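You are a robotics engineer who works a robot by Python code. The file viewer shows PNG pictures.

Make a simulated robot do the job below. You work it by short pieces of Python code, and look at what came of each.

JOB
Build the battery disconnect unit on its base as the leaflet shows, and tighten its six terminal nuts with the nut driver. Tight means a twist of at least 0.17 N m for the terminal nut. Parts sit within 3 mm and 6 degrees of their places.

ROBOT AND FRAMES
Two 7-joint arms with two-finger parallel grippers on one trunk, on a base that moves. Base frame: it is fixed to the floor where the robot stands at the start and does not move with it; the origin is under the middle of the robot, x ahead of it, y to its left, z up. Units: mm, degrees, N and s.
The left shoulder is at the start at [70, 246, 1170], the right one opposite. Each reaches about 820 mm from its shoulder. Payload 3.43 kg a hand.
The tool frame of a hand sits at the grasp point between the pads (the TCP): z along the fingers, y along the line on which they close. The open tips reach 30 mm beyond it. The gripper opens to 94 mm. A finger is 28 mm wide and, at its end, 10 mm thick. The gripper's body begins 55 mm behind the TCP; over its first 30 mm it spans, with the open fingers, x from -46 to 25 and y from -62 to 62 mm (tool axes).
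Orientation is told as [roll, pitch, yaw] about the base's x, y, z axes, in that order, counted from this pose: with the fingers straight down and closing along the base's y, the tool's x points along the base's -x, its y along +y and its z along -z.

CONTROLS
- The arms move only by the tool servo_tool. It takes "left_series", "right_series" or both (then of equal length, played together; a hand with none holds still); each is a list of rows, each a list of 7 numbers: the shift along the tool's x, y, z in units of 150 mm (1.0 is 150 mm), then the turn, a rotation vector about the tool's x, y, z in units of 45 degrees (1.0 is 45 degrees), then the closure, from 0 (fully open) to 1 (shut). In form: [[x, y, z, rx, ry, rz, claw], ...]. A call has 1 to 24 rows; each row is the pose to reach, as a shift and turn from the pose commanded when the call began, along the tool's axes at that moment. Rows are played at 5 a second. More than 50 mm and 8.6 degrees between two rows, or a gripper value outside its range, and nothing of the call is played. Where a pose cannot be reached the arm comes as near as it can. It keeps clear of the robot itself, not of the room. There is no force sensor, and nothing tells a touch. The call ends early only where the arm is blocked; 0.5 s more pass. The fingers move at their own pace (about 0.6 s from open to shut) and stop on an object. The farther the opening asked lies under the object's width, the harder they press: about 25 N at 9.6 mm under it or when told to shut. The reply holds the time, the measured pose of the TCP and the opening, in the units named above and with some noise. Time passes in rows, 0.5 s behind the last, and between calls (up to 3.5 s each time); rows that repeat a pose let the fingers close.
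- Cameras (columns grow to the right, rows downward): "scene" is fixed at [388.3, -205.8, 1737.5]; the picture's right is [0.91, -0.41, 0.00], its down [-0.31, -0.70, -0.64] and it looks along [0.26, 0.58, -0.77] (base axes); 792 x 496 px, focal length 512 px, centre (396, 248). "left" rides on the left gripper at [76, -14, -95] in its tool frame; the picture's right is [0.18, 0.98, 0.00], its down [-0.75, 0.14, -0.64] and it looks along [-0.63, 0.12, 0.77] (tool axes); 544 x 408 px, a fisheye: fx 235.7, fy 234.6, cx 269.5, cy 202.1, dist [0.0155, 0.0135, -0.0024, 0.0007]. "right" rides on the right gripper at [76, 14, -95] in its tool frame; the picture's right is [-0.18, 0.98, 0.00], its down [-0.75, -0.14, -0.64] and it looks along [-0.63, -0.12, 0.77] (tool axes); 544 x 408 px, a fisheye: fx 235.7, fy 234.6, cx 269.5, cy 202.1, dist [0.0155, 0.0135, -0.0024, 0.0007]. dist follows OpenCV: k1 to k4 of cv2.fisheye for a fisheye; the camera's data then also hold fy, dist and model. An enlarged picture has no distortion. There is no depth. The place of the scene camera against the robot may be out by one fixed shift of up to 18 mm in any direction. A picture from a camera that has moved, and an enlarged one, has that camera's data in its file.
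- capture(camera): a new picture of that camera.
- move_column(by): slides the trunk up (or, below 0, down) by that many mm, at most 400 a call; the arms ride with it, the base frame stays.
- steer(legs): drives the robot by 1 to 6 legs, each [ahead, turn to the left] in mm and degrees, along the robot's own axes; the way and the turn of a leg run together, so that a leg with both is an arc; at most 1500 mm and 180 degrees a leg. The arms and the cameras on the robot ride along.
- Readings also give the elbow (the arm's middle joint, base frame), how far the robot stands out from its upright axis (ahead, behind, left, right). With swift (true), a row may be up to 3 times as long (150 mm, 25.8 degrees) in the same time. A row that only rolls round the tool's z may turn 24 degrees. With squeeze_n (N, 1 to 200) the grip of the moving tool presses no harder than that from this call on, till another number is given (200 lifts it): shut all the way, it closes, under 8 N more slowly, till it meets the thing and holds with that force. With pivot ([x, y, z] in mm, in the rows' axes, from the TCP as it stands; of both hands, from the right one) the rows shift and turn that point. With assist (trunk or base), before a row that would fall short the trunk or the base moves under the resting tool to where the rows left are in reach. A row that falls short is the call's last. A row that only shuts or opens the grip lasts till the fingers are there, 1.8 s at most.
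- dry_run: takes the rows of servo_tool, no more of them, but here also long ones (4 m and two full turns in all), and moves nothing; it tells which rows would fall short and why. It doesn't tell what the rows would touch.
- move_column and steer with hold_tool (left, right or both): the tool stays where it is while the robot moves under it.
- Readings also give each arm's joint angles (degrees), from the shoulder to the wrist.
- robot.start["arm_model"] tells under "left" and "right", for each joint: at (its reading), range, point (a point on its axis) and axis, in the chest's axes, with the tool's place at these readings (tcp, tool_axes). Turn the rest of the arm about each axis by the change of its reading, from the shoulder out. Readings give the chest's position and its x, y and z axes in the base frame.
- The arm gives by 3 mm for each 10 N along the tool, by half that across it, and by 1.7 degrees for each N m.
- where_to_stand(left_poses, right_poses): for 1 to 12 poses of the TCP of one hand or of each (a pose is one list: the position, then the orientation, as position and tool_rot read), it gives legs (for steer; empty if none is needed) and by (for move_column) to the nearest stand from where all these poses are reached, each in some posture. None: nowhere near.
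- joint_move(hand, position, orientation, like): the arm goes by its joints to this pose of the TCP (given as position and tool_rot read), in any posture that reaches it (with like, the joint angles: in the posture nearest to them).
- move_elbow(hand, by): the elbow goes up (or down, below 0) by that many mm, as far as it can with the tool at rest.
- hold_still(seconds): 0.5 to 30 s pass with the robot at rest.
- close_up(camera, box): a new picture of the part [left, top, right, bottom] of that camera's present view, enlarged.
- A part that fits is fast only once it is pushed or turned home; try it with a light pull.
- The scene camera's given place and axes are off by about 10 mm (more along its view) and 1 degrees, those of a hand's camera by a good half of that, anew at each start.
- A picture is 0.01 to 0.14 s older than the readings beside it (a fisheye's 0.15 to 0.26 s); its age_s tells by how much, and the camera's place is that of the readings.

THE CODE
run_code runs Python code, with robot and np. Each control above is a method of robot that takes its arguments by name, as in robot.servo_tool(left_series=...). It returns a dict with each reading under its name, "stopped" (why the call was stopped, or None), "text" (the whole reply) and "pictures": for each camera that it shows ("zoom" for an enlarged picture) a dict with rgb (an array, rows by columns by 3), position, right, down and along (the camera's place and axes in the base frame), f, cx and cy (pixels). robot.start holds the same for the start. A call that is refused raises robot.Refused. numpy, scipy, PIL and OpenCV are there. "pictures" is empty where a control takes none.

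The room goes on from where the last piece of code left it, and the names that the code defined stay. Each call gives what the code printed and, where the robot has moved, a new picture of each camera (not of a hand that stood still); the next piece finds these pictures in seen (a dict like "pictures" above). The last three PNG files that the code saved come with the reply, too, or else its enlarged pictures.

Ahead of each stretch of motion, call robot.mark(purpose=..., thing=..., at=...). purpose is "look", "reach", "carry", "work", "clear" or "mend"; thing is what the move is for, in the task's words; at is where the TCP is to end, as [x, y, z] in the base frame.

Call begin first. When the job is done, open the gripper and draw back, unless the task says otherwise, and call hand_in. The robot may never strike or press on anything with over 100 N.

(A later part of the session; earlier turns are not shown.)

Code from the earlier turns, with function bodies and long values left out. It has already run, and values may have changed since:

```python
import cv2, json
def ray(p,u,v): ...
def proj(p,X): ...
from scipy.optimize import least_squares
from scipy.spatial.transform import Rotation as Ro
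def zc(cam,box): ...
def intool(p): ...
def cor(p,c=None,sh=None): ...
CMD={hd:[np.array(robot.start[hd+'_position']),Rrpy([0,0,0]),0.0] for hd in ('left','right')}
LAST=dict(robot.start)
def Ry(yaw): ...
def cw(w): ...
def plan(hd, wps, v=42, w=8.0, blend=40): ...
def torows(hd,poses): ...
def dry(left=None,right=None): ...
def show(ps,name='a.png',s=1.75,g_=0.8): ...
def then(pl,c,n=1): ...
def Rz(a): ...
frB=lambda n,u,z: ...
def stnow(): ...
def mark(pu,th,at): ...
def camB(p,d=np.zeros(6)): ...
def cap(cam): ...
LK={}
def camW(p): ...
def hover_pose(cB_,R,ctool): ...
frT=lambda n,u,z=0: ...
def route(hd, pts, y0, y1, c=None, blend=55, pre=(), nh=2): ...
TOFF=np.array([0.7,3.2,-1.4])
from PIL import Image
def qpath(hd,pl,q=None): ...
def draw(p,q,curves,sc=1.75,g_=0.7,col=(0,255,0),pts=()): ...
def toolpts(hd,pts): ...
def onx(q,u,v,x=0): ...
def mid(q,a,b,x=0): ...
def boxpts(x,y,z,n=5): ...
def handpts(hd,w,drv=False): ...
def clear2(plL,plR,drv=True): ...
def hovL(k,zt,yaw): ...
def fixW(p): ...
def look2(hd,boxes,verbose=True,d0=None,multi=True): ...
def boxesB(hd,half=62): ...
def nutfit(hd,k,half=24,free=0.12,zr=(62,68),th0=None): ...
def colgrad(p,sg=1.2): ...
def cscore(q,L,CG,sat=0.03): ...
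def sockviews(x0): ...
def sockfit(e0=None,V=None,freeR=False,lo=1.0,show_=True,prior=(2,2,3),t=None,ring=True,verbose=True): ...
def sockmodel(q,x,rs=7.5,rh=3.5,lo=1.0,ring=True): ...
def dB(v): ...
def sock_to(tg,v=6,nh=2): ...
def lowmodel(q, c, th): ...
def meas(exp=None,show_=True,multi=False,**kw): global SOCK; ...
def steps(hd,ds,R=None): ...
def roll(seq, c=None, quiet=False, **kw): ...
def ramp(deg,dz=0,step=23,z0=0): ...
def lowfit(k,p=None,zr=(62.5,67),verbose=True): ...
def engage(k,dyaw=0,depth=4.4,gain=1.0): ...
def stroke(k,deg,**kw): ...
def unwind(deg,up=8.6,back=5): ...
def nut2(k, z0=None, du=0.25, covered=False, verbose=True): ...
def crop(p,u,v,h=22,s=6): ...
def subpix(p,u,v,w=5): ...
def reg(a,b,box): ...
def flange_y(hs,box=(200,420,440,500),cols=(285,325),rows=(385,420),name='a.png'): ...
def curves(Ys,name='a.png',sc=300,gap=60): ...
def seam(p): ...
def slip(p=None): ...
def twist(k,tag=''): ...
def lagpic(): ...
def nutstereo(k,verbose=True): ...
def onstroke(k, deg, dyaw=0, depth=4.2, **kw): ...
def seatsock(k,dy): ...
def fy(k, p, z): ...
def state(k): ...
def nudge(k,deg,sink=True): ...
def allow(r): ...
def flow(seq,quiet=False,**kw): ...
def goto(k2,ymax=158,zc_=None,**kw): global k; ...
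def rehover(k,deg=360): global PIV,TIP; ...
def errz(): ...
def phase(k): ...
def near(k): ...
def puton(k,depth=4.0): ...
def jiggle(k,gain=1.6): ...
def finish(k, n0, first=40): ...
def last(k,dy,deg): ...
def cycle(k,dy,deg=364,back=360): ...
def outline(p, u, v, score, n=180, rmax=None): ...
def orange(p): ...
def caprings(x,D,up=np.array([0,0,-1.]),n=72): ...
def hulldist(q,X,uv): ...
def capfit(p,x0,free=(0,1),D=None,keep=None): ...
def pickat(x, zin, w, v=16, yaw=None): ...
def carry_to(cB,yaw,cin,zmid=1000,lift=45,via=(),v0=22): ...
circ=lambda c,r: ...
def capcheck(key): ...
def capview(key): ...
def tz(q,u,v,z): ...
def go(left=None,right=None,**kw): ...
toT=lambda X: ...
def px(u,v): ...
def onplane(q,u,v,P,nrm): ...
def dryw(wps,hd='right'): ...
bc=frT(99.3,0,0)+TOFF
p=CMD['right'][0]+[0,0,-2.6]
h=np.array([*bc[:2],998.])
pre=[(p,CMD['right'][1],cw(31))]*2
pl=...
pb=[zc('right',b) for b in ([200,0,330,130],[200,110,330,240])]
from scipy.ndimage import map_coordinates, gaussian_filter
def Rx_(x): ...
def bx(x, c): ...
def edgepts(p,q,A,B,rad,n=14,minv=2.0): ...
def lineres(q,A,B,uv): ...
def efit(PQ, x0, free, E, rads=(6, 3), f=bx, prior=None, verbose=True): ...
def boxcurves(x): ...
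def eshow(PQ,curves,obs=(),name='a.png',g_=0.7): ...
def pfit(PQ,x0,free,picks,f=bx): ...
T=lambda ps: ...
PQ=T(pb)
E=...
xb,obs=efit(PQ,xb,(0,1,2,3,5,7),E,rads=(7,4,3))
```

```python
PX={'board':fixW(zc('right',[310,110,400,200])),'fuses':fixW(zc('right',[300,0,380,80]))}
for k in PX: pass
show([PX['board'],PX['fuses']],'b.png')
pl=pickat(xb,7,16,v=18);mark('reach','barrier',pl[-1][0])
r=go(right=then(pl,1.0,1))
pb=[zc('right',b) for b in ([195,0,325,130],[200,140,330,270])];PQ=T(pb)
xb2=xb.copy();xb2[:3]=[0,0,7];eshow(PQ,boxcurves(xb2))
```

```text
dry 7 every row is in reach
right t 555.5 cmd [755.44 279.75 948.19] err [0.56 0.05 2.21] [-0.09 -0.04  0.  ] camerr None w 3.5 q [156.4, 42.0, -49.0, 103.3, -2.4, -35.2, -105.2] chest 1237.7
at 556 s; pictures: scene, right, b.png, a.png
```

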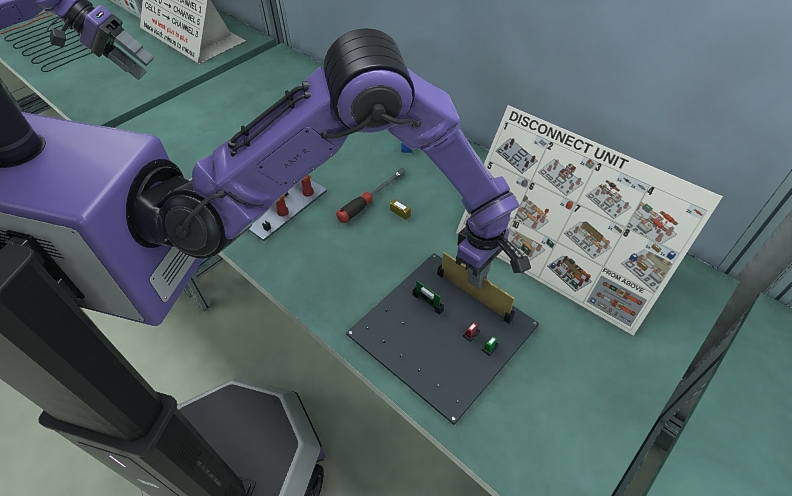

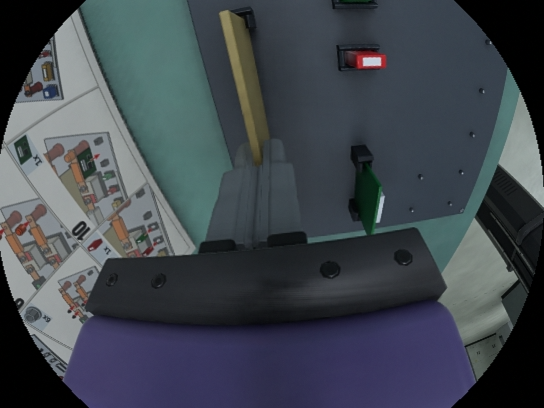

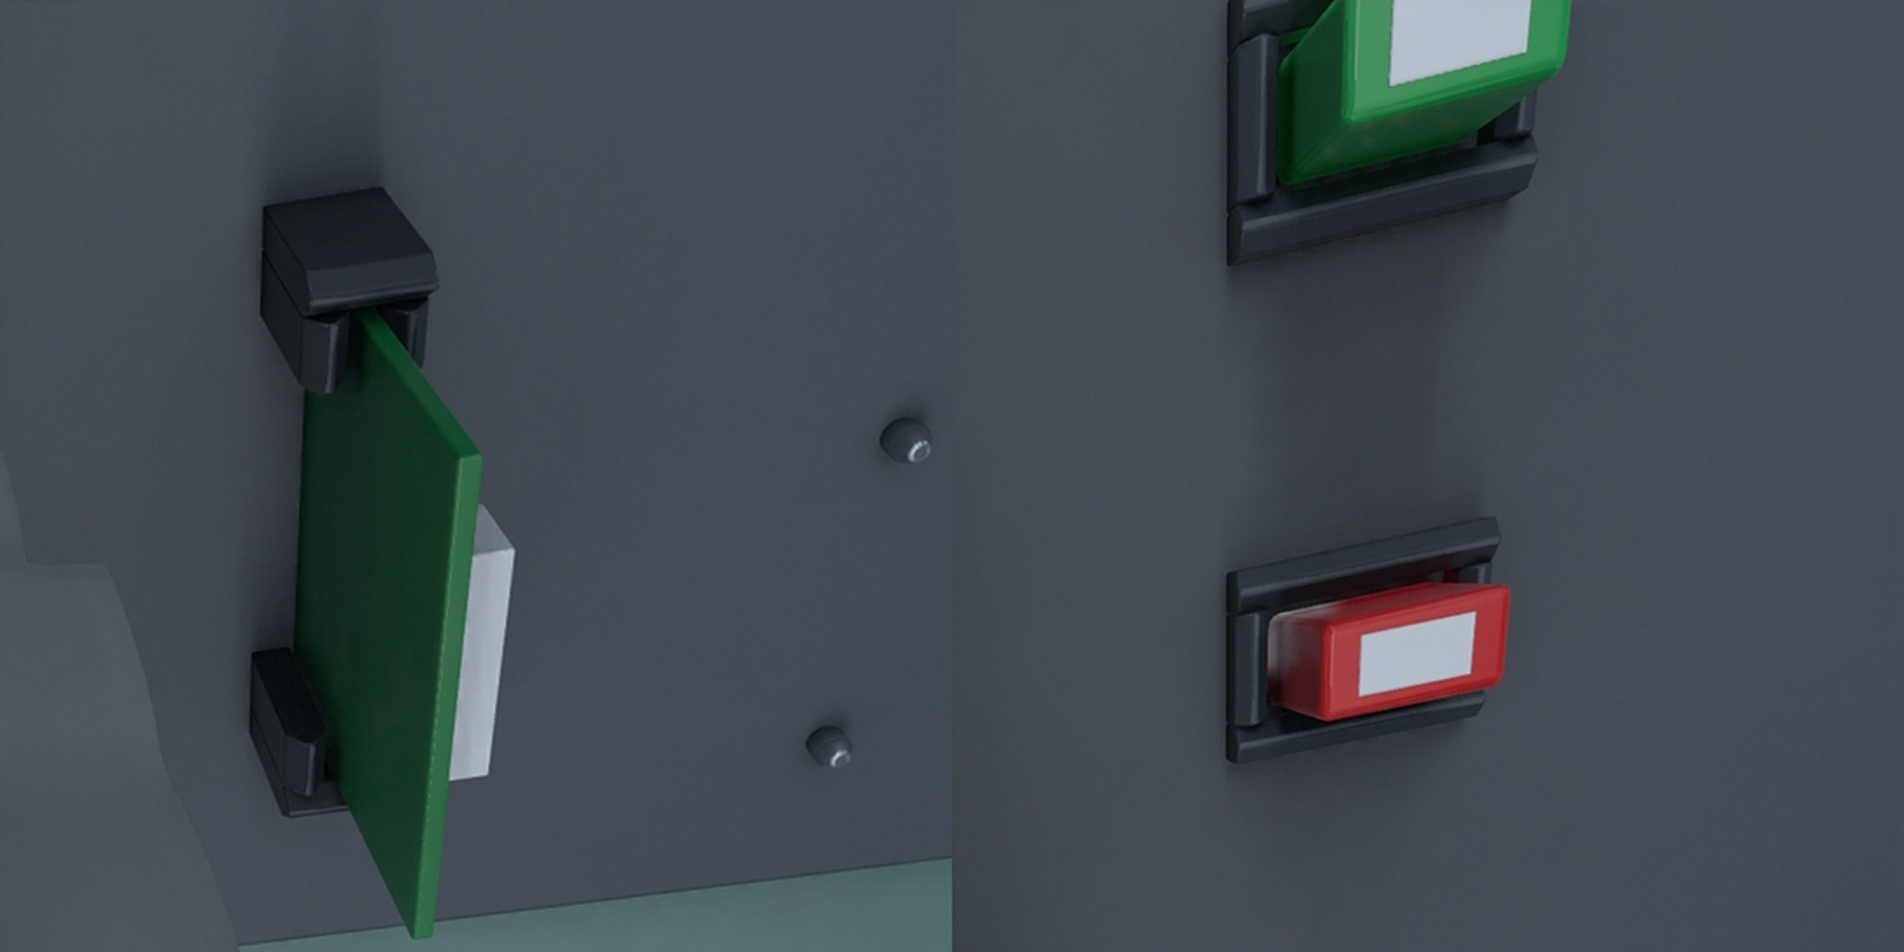

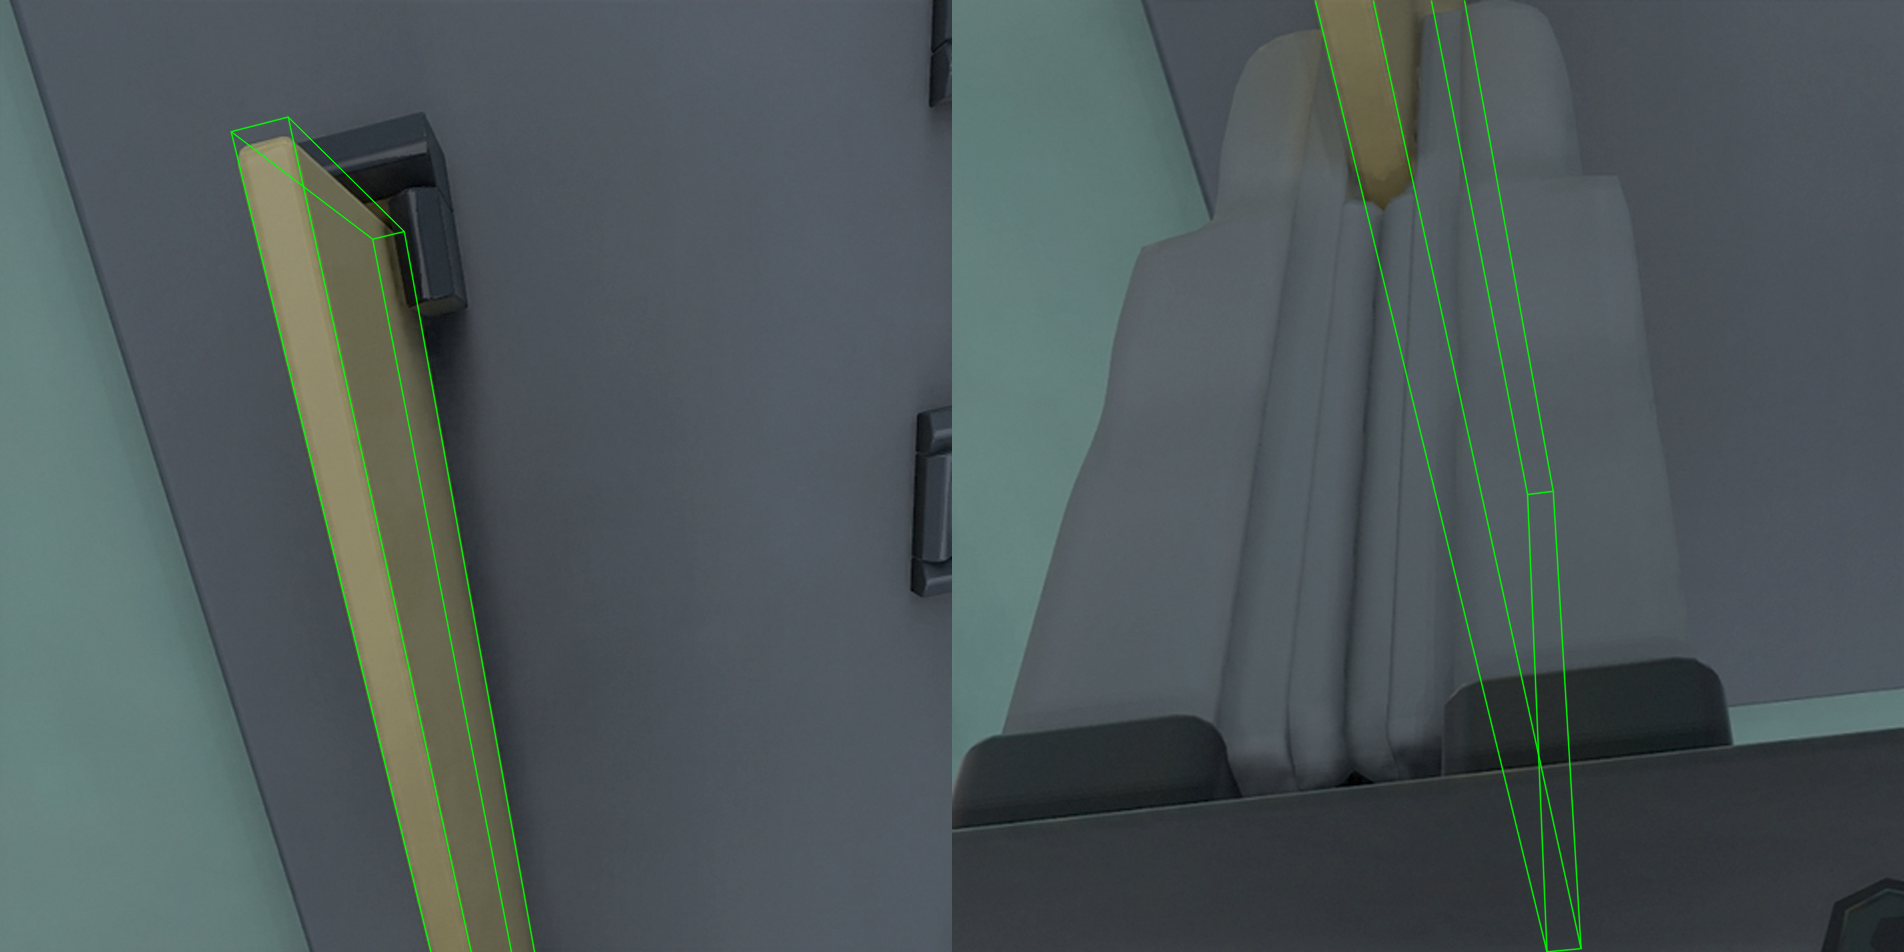

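```python
PX['board2']=fixW(zc('right',[325,135,425,235]));PX['fuses2']=fixW(zc('right',[320,0,400,80]));show([PX['board2'],PX['fuses2']],'b.png')
pb=[zc('right',b) for b in ([195,0,325,130],[220,90,300,170])];PQ=T(pb)
xb2[0]=-1.3;xb2[2]=7.8
EB=[(0,(0.9,-1,0),(0.3,-1,0)),(0,(0.9,1,0),(0.3,1,0)),(0,(1,-0.5,0),(1,0.5,0)),(0,(0.8,1,1),(0,1,1)),(0,(1,1,0.05),(1,1,0.4)),(1,(0.4,1,0),(0.22,1,0)),(1,(0.45,-1,0),(0.3,-1,0))]
xb2,obs=efit(PQ,xb2,(0,1,2,3,5),EB,rads=(5,3),prior={2:(7.8,0.3)});eshow(PQ,boxcurves(xb2),obs)
cin=bx(xb2,(0,0,1))[0];print(cin)
off=np.array([-2.2,0.2,0.2])
ph=hover_pose([24.08,0,40],Ry(116.6),cin);p=CMD['right'][0]
pl=route('right',[(p+[0,0,62],22,0),((705,430,1035),45,1),((585,620,1046),45,1),(ph+dB([0,-25,56]),40,1),(ph,16,0.1)],113.4,116.6,None,blend=45)
dry(right=pl);print([a[0].round() for a in pl])
```

```text
fit [ -1.45   0.63   3.58   0.25   0.    -0.03 170.     3.73  75.  ] sd [0.11 0.1  0.6  0.06 0.05] med 0.26 per edge [(11, -0.1), (11, 0.3), (13, -0.1), (14, -0.0), (14, -0.6), (14, 0.4)]
[-1.45  0.3  78.58]
dry 24 every row is in reach
[array([755., 280., 955.]), array([755., 280., 974.]), array([755., 282., 996.]), array([ 747.,  305., 1014.]), array([ 733.,  346., 1021.]), array([ 719.,  387., 1028.]), array([ 703.,  428., 1034.]), array([ 682.,  466., 1037.]), array([ 659.,  503., 1039.]), array([ 636.,  540., 1041.]), array([ 612.,  577., 1043.]), array([ 589.,  613., 1045.]), array([ 566.,  646., 1045.]), array([ 543.,  677., 1044.]), array([ 520.,  708., 1043.]), array([ 497.,  740., 1042.]), array([ 474.,  771., 1041.]), array([ 461.,  790., 1029.]), array([ 457.,  797., 1017.]), array([ 454.,  803., 1002.]), array([451., 808., 990.]), array([450., 810., 986.]), array([450., 810., 985.]), array([450., 810., 985.])]
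at 556 s; pictures: scene, b.png, a.png
```

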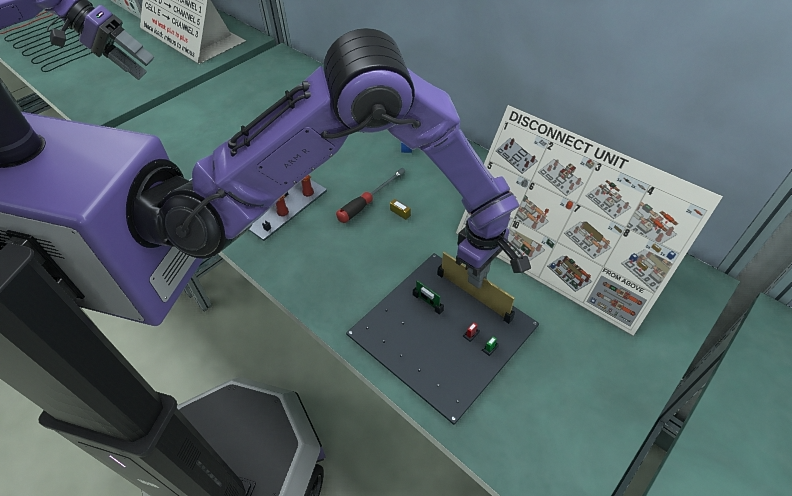

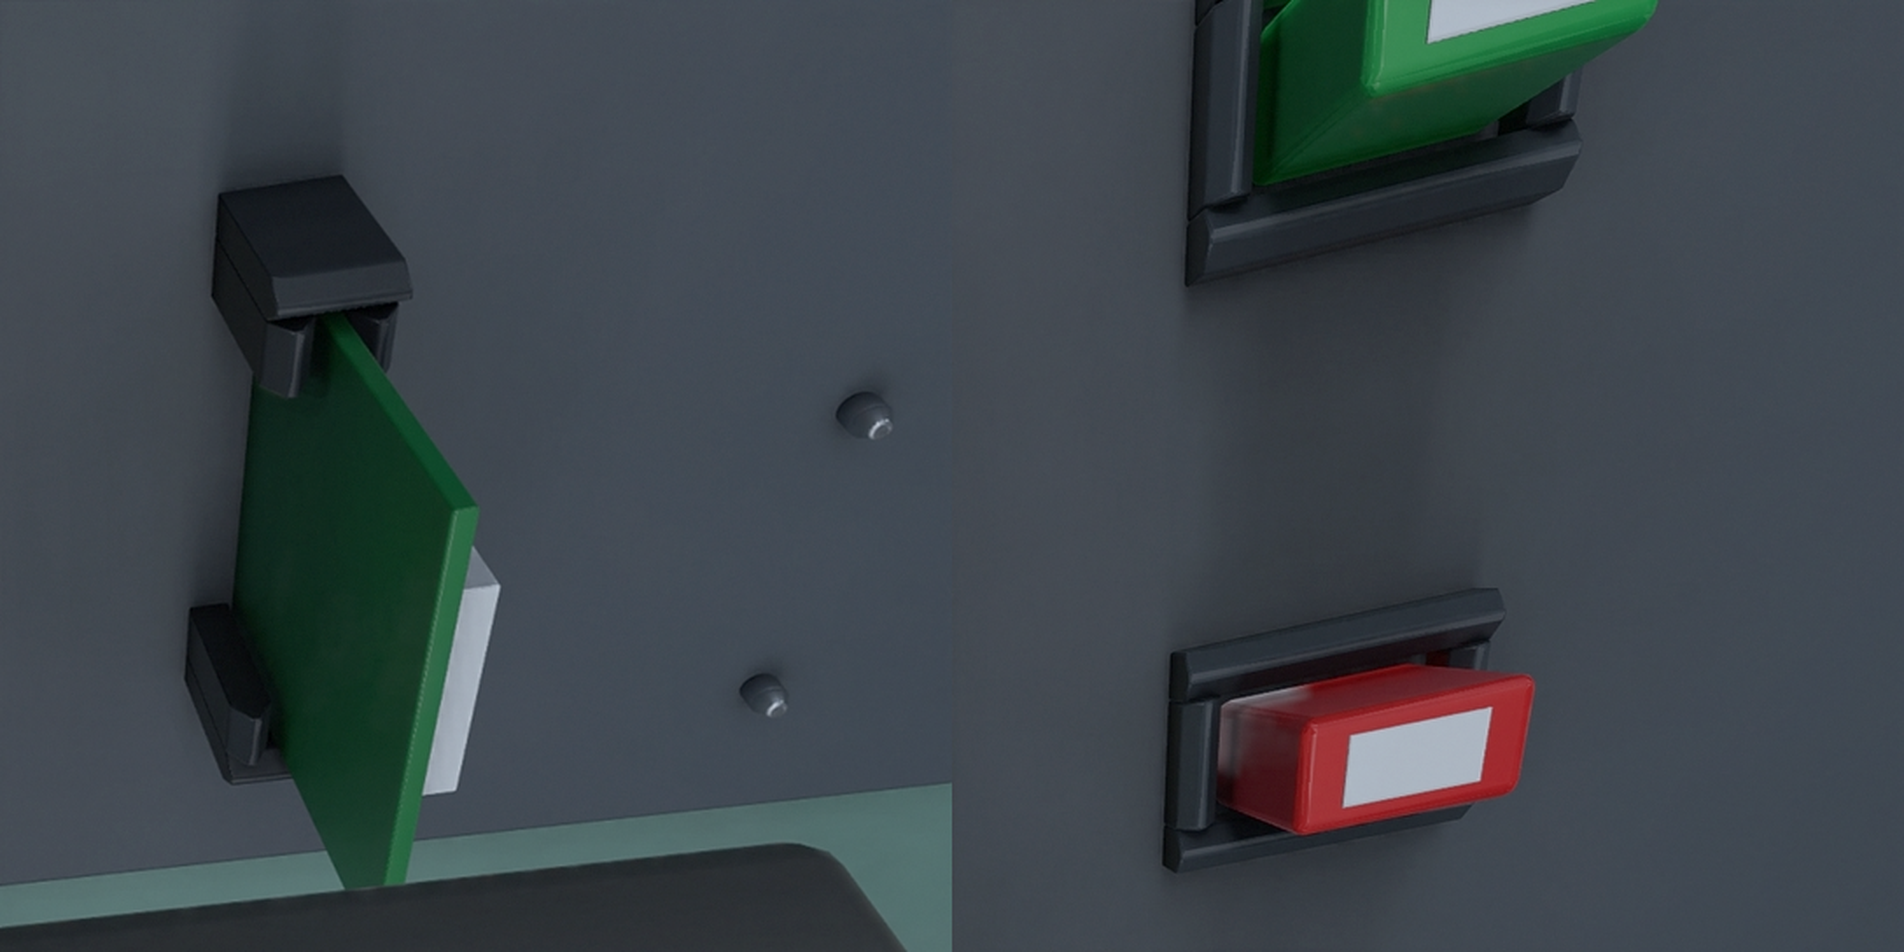

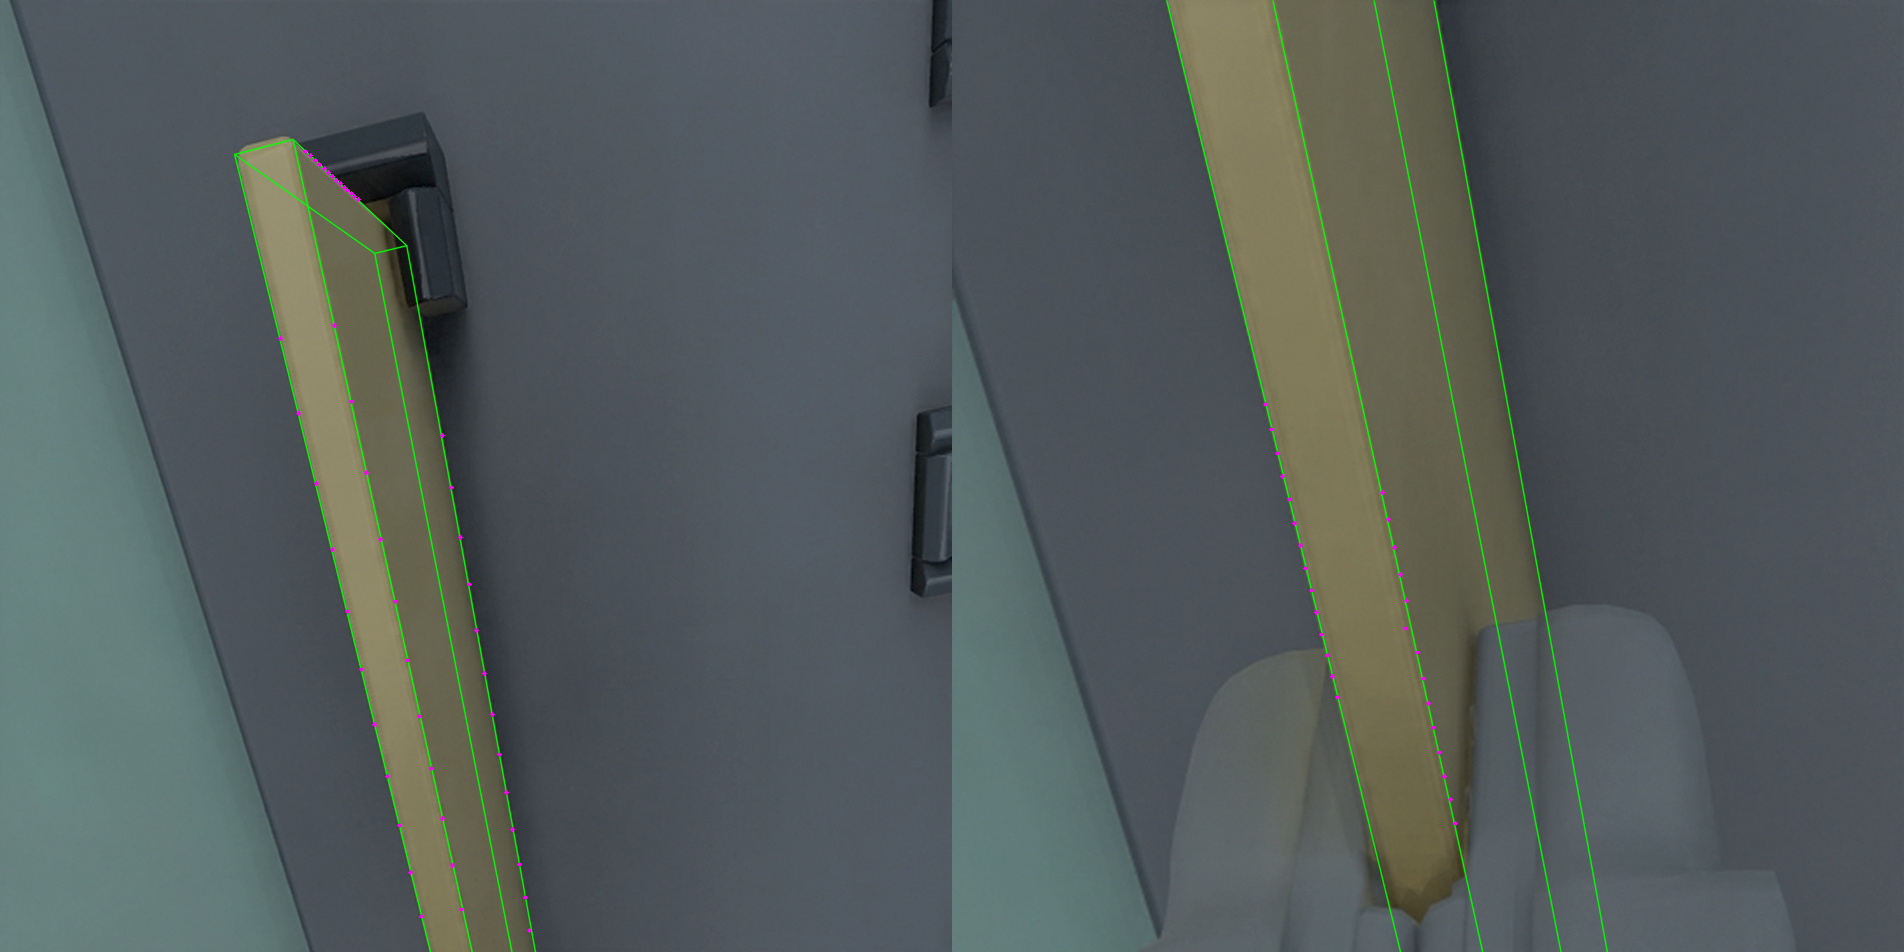

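```python
xb2[2]=7.5
xb2,obs=efit(PQ,xb2,(0,1,3,5,7),EB,rads=(6,3));cin=bx(xb2,(0,0,1))[0];print(cin)
ph=hover_pose([24.08,0,40],Ry(116.6),cin);p=CMD['right'][0]
pl=route('right',[(p+[0,0,66],22,0),((705,430,1037),45,1),((585,620,1048),45,1),(ph+dB([0,-25,56]),40,1),(ph,18,0.1)],113.4,116.6,None,blend=40)
mark('carry','barrier to its slots',ph)
r=go(right=pl)
t,Rt=look2('right',boxesB('right'))
show([cap('right'),cap('left')],'a.png')
```

```text
fit [ -0.98   0.04   7.5    0.09   0.    -0.05 170.     3.91  75.  ] sd [0.06 0.04 0.04 0.05 0.04] med 0.14 per edge [(12, -0.0), (12, 0.3), (13, 0.1), (14, -0.0), (14, -0.1)]
[-0.98 -0.08 82.5 ]
dry 24 every row is in reach
right t 560.6 cmd [449.66 810.15 988.92] err [-2.46  0.35 -0.32] [ 0.13 -0.27 -0.2 ] camerr None w 3.5 q [133.3, -12.2, 24.3, 92.0, -2.3, -48.4, -17.1] chest 1237.1
locate n 271 inl 271 med 0.22 d [-2.84  2.7  -0.6  -0.15 -0.27 -0.13] sd [0.23 0.11 0.1  0.03 0.06 0.01]
right toolB [ 23.97   1.24 121.59] rpy [-0.27  0.15 89.85] off [-2.23  2.42 -0.71] rot off [-0.15 -0.27 -0.13]
at 561 s; pictures: scene, right, a.png
```

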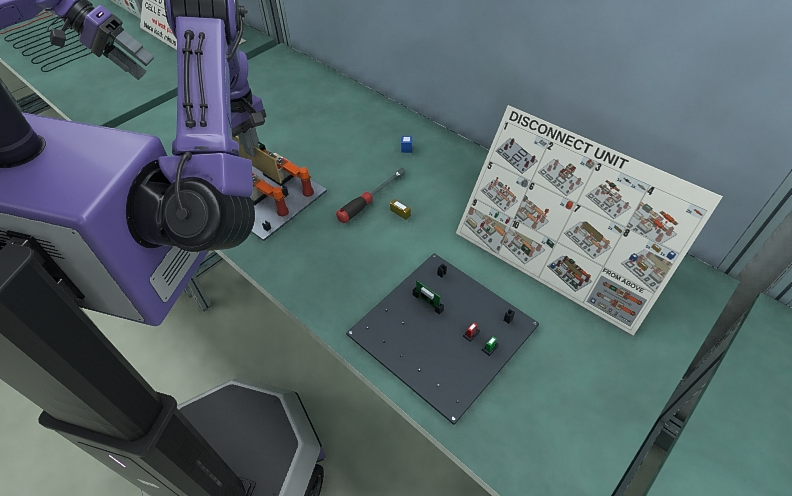

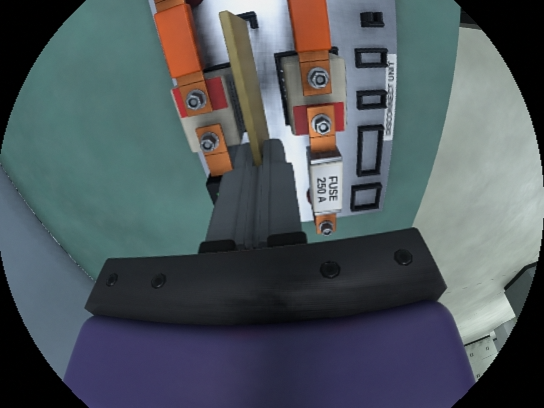

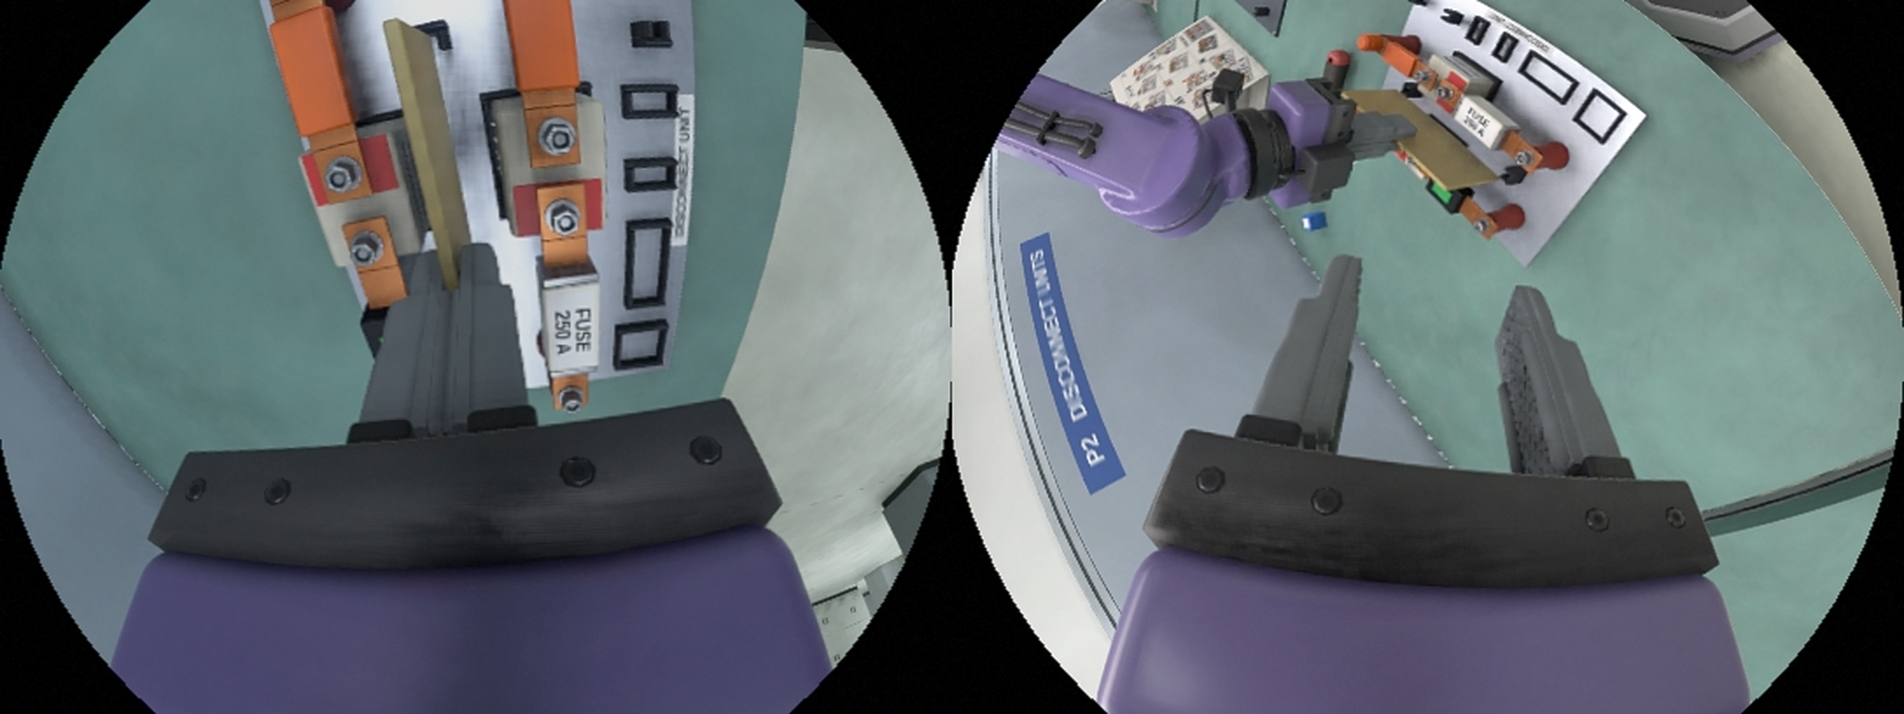

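```python
print(LAST['time_s'],CMD['right'][0],LAST['right_position'],LAST['right_gripper_width'])
def inB(hd,X): return LK[hd]['t']+np.atleast_2d(X)@LK[hd]['R'].T
t,Rt=look2('right',boxesB('right'))
pb=[zc('right',b) for b in ([195,0,325,130],[220,90,300,170])];PQ=T(pb)
xb2,obs=efit(PQ,xb2,(0,1,3,5,7),EB,rads=(6,3));cin=bx(xb2,(0,0,1))[0]
print('foot ends in B',inB('right',bx(xb2,[(1,0,1),(0,0,1),(-1,0,1)])))
tl,Rl=look2('left',boxesB('left'))
def viewL(XB,half):
    q=camW(cap('left'));a,b=proj(q,frB(*XB));a=np.clip(a,half,544-half);b=np.clip(b,half,408-half)
    p=fixW(zc('left',[a-half,b-half,a+half,b+half]));return p,camB(p,LK['left']['d'])
def viewR(box):
    p=fixW(zc('right',box));return p,camB(p,LK['right']['d'])
rect=lambda n,u,hn,hu,z:np.array([(n-hn,u-hu,z),(n+hn,u-hu,z),(n+hn,u+hu,z),(n-hn,u+hu,z),(n-hn,u-hu,z)],float)
V=[viewR([210,0,280,70]),viewL((24,80,35),28)]
eshow(V,[inB('right',c) for c in boxcurves(xb2)]+[rect(24.08,s*84.4,7.3,6.4,z) for s in (-1,1) for z in (0,25)],g_=0.6)
```

```text
560.6 [449.66 810.15 988.92] [447.2, 810.5, 988.6] 3.5
locate n 280 inl 280 med 0.22 d [-2.86  2.72 -0.61 -0.15 -0.28 -0.13] sd [0.23 0.11 0.09 0.03 0.06 0.01]
right toolB [ 23.96   1.25 121.58] rpy [-0.28  0.15 89.85] off [-2.25  2.44 -0.72] rot off [-0.15 -0.28 -0.13]
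fit [ -0.71  -0.16   7.5   -0.15   0.    -0.16 170.     3.64  75.  ] sd [0.03 0.03 0.04 0.04 0.02] med 0.18 per edge [(12, -0.0), (12, -0.4), (14, -0.2), (13, -0.1), (14, 0.6), (14, 0.0), (14, 0.1)]
foot ends in B [[ 24.33 -83.26  39.31]
 [ 24.32   1.74  39.08]
 [ 24.3   86.74  38.86]]
locate n 775 inl 774 med 0.16 d [-4.29  2.28 -1.45 -0.12 -0.35 -0.09] sd [0.19 0.14 0.23 0.03 0.03 0.01]
left toolB [-59.98 226.44 292.57] rpy [-45.52  -4.56  19.1 ] off [-3.89  1.99 -0.81] rot off [-0.12 -0.35 -0.09]
at 561 s; pictures: a.png
```

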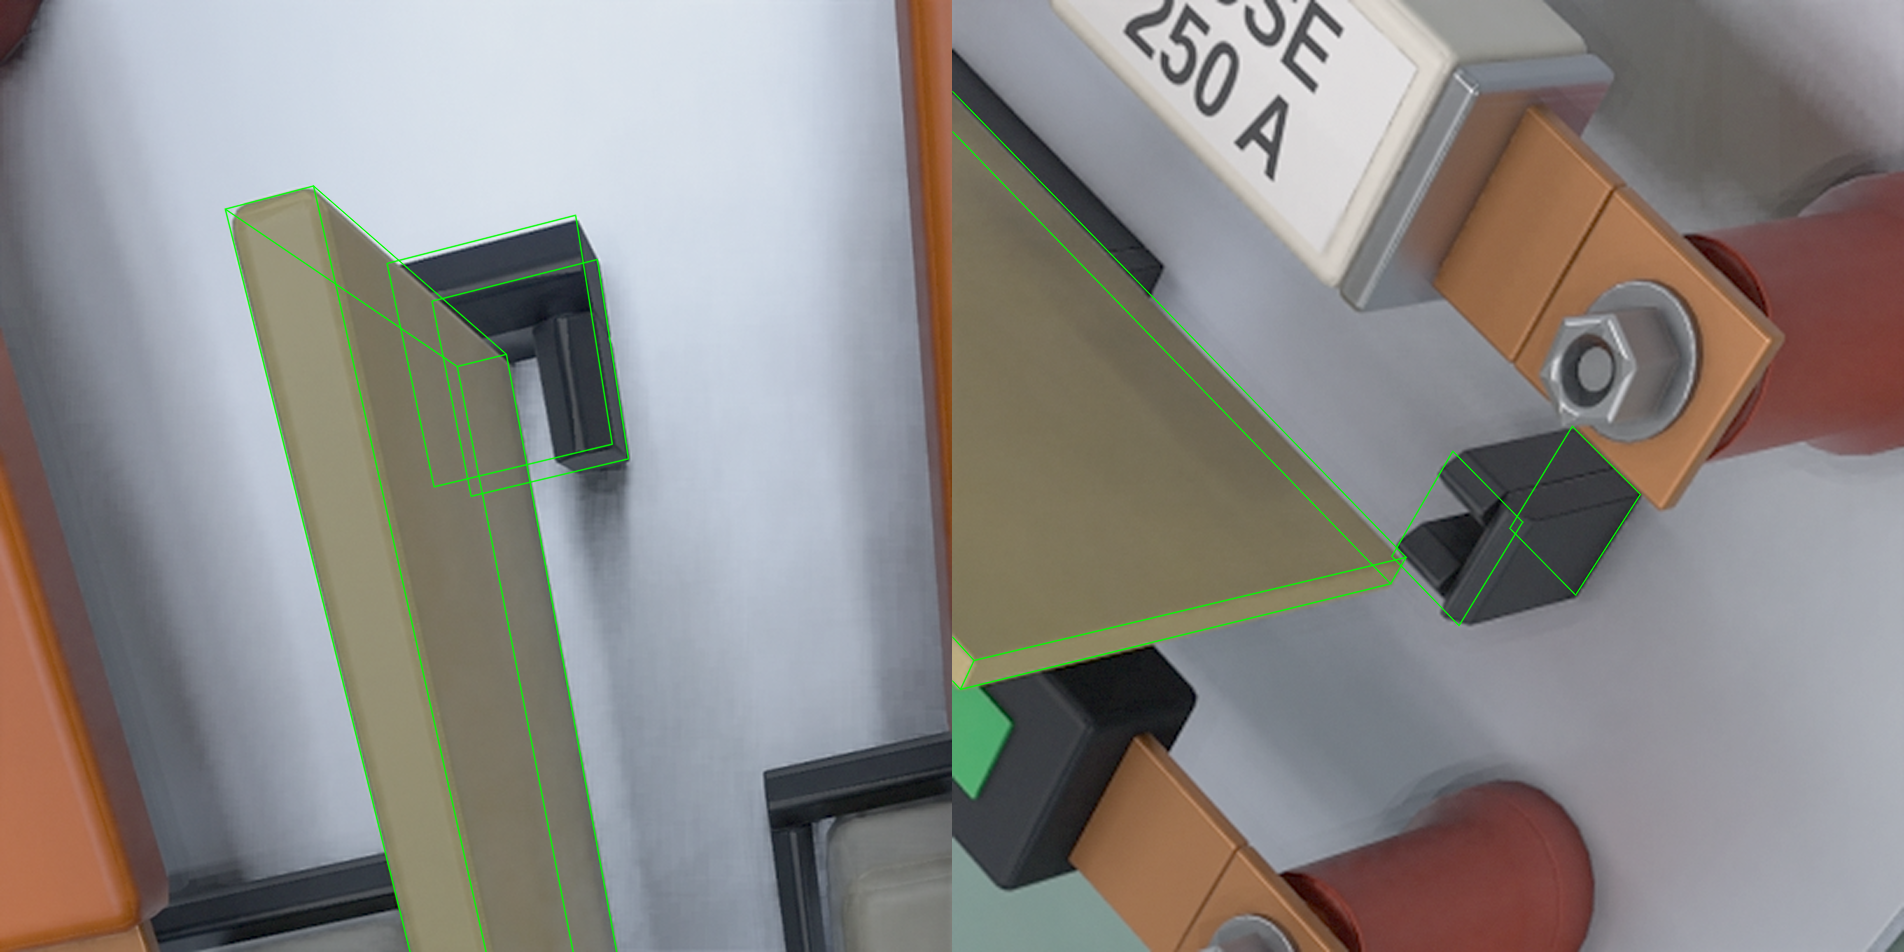

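```python
p0=CMD['right'][0].copy();d=(-0.2,-1.7)
mark('carry','barrier into its slots',p0+dB([*d,-39]))
r=go(right=steps('right',[(*d,-3),(*d,-8),(*d,-12),(*d,-15.5),(*d,-19),(*d,-23),(*d,-27)]))
def barview():
    global xb2,cin
    t,Rt=look2('right',boxesB('right'))
    print('foot ends in B',inB('right',bx(xb2,[(1,0,1),(0,0,1),(-1,0,1)])))
    V=[viewR([210,0,280,70]),viewL((24,80,35),28)]
    eshow(V,[inB('right',c) for c in boxcurves(xb2)],g_=0.6)
barview()
```

```text
dry 7 every row is in reach
right t 562.5 cmd [450.25 808.55 961.92] err [-1.85  0.75 -0.02] [ 0.04 -0.31 -0.2 ] camerr None w 3.5 q [129.8, -13.5, 22.9, 91.2, -3.7, -45.0, -17.8] chest 1237.1
locate n 233 inl 220 med 0.4 d [-1.02  0.89 -3.46  0.36  0.75 -0.33] sd [0.34 0.15 0.15 0.04 0.1  0.02]
right toolB [24.18 -1.5  92.08] rpy [ 0.75 -0.36 89.65] off [-1.83  1.39 -3.22] rot off [ 0.36  0.75 -0.33]
foot ends in B [[ 22.78 -85.26   9.06]
 [ 23.07  -0.26   9.6 ]
 [ 23.35  84.73  10.13]]
at 562 s; pictures: scene, right, a.png
```

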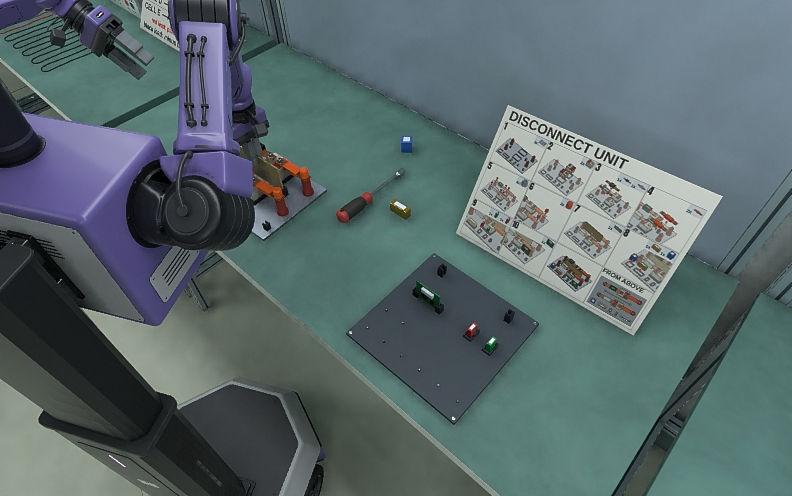

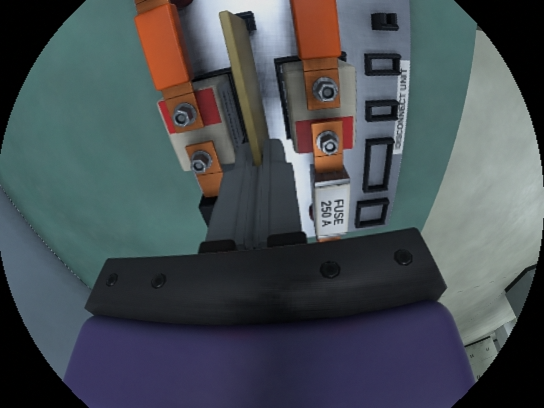

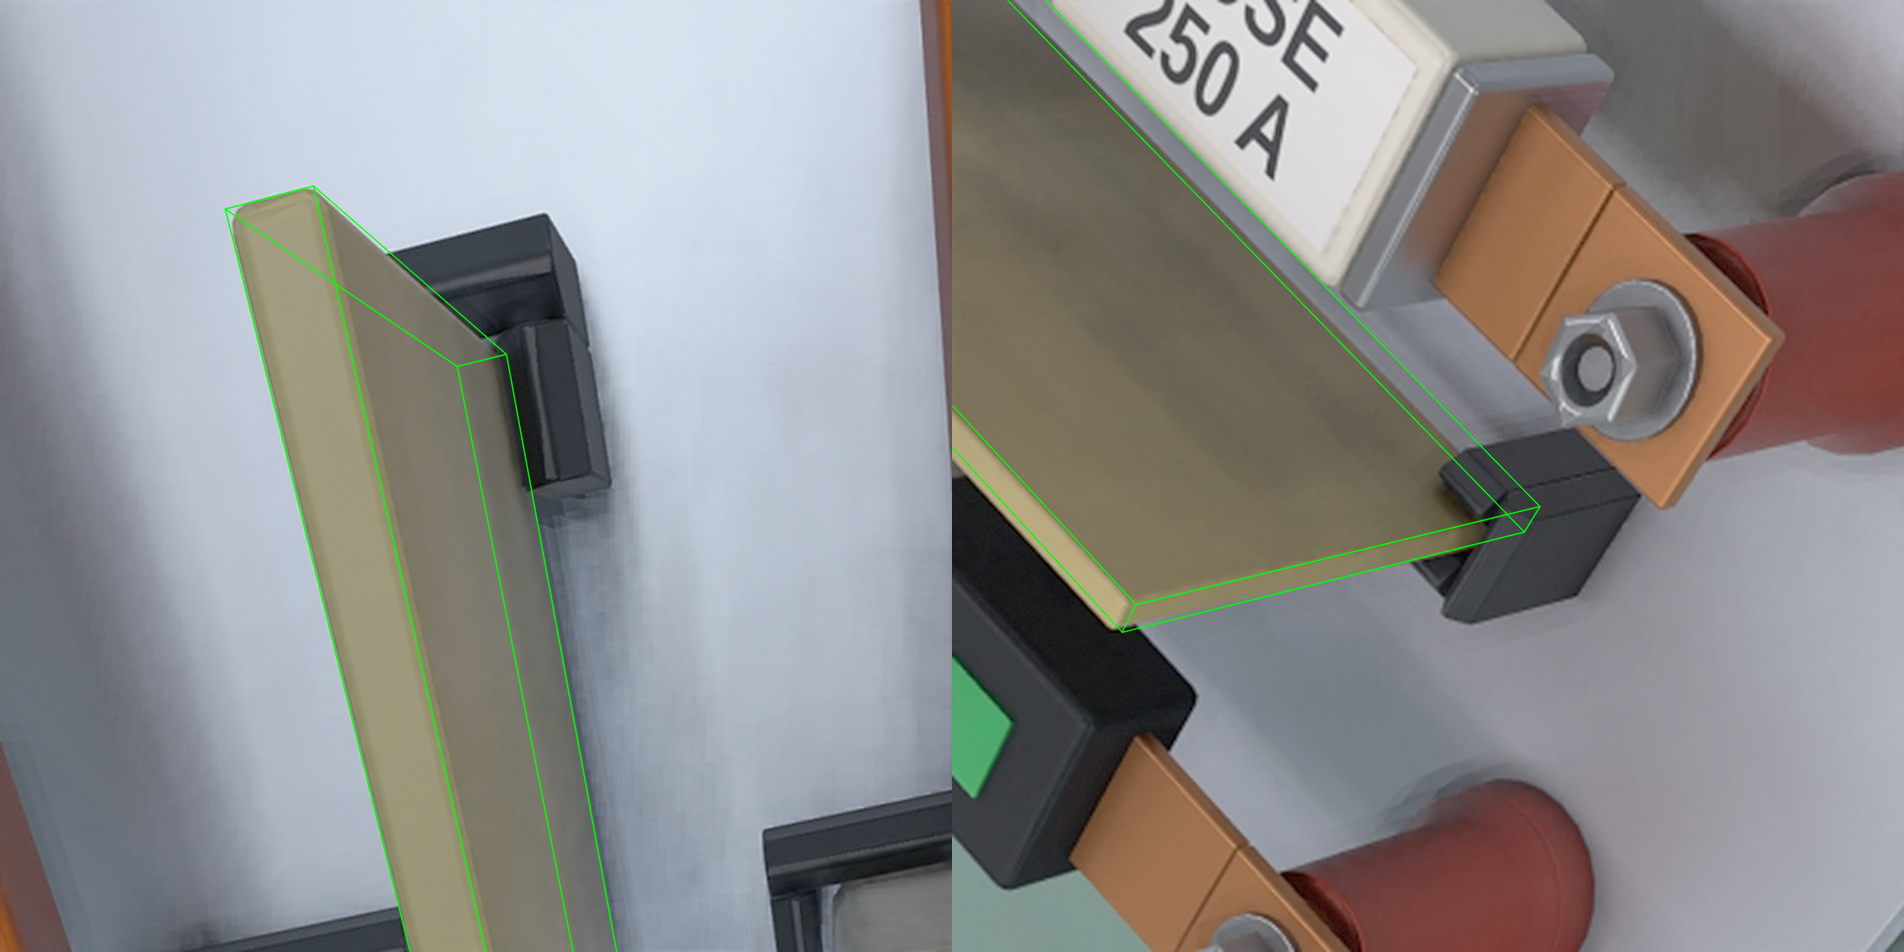

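```python
mark('work','press barrier home',CMD['right'][0]+[0,0,-12.4])
r=go(right=steps('right',[(0,0,-4),(0,0,-8),(0,0,-11.5),(0,0,-14.5),(0,0,-17),(0,0,-19.5)]))
def barL():
    # the barrier's own place, from the parked left camera
    V=[viewL((24,70,45),34),viewL((24,-55,55),34)]
    x=np.array([24.1,0,75,180,0,0,170,3.9,75.]);R0=Rz(90)@np.diag([1,-1,-1.])
    def f(x,c): return x[:3]+(np.atleast_2d(np.array(c,float))*[x[6]/2,x[7]/2,x[8]])@(Rx_(x)@R0).T
    x[3]=0
    cs=[f(x,[(-1,-1,z),(1,-1,z),(1,1,z),(-1,1,z),(-1,-1,z)]) for z in (0,1)]+[f(x,[(a,b,0),(a,b,1)]) for a in (-1,1) for b in (-1,1)]
    eshow(V,cs,g_=0.6)
barL()
```

```text
dry 6 every row is in reach
right t 564.1 cmd [450.25 808.55 942.42] err [-1.35 -1.05  7.58] [ 0.22 -0.67 -0.2 ] camerr None w 3.5 q [127.5, -13.3, 22.9, 90.3, -6.4, -43.9, -16.5] chest 1236.6
at 564 s; pictures: scene, right, a.png
```

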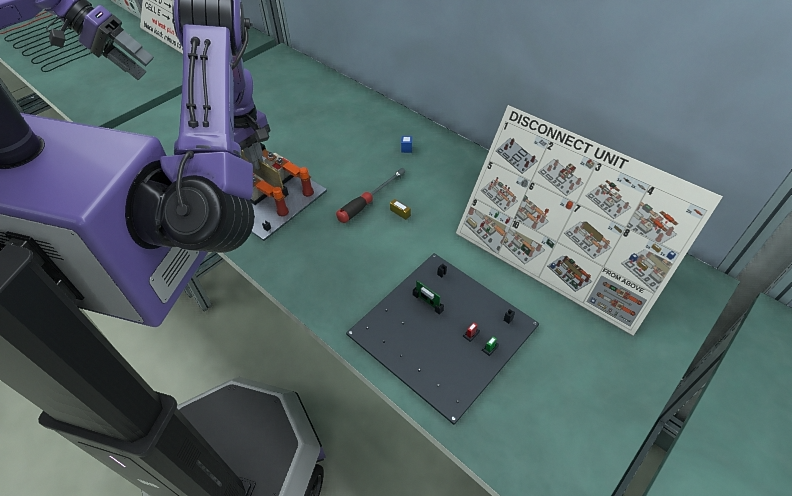

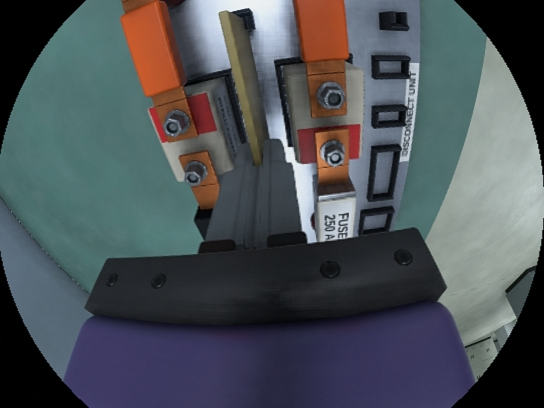

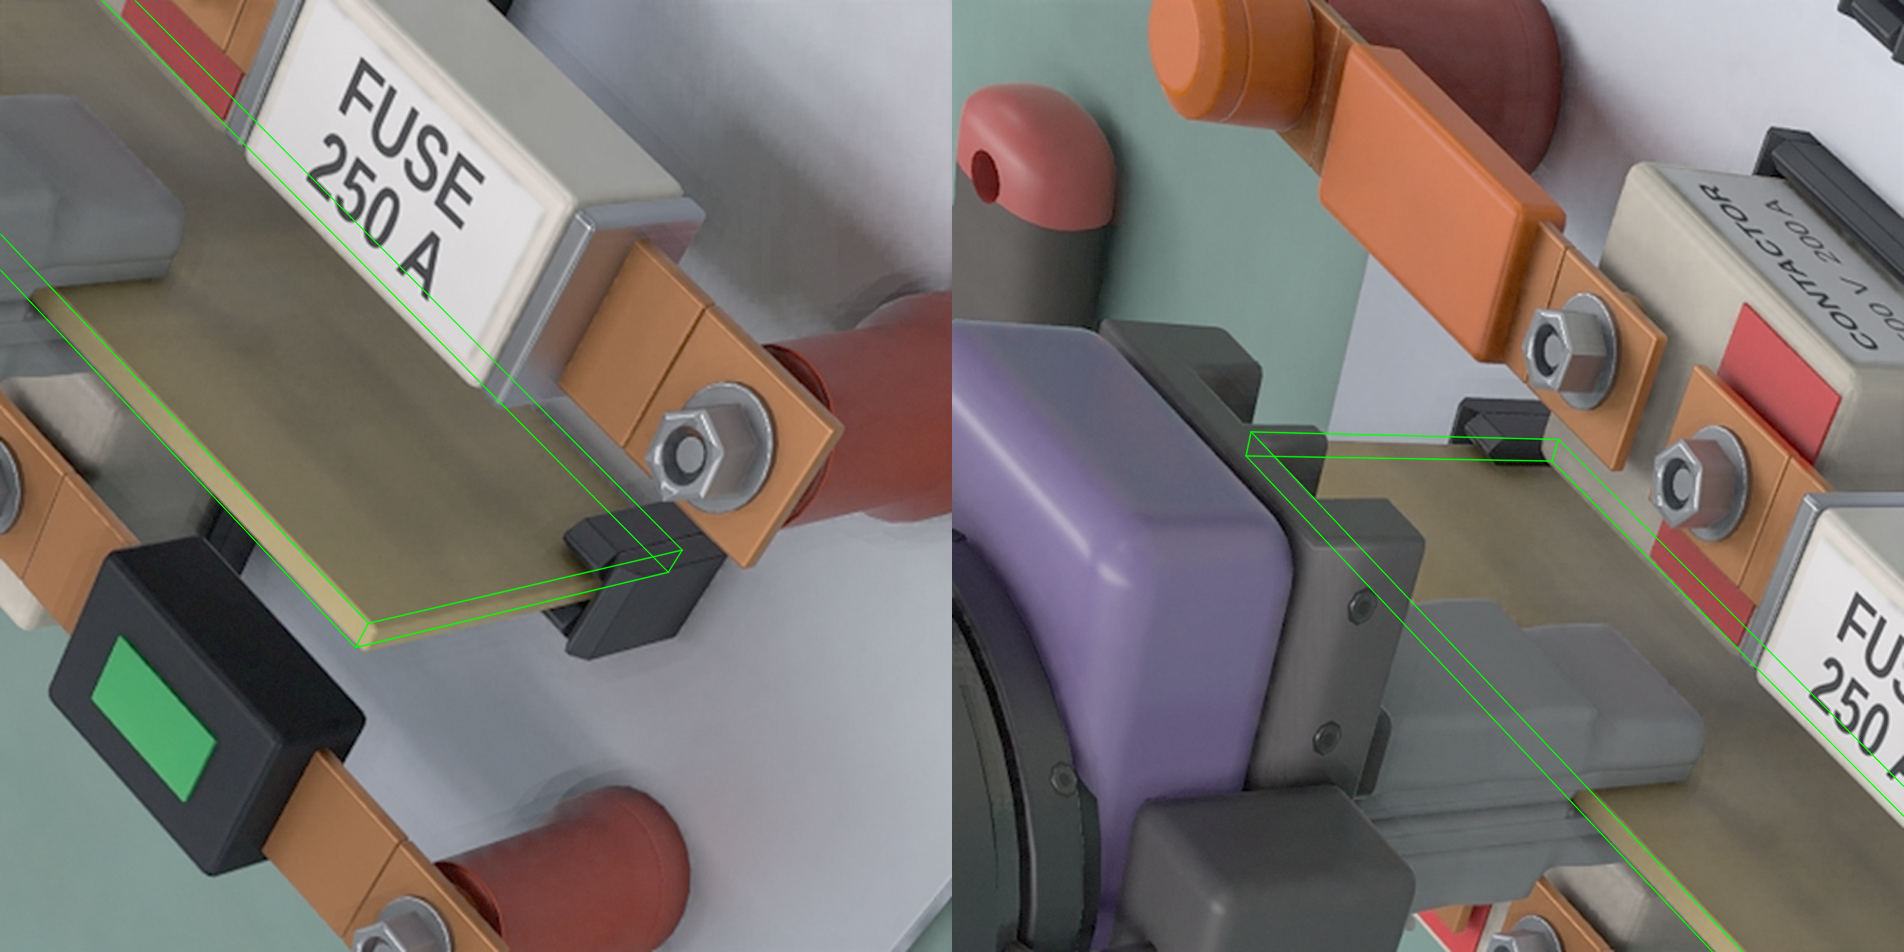

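```python
mark('work','light pull on barrier',CMD['right'][0]+[0,0,10])
r=go(right=steps('right',[(0,0,4),(0,0,7.5),(0,0,10.3)]))
barL()
```

```text
dry 3 every row is in reach
right t 565.2 cmd [450.25 808.55 952.72] err [-1.85 -0.05 -1.22] [ 0.22 -0.45 -0.2 ] camerr None w 3.5 q [128.2, -13.0, 23.2, 91.0, -6.4, -44.0, -16.5] chest 1236.5
at 565 s; pictures: scene, a.png
```

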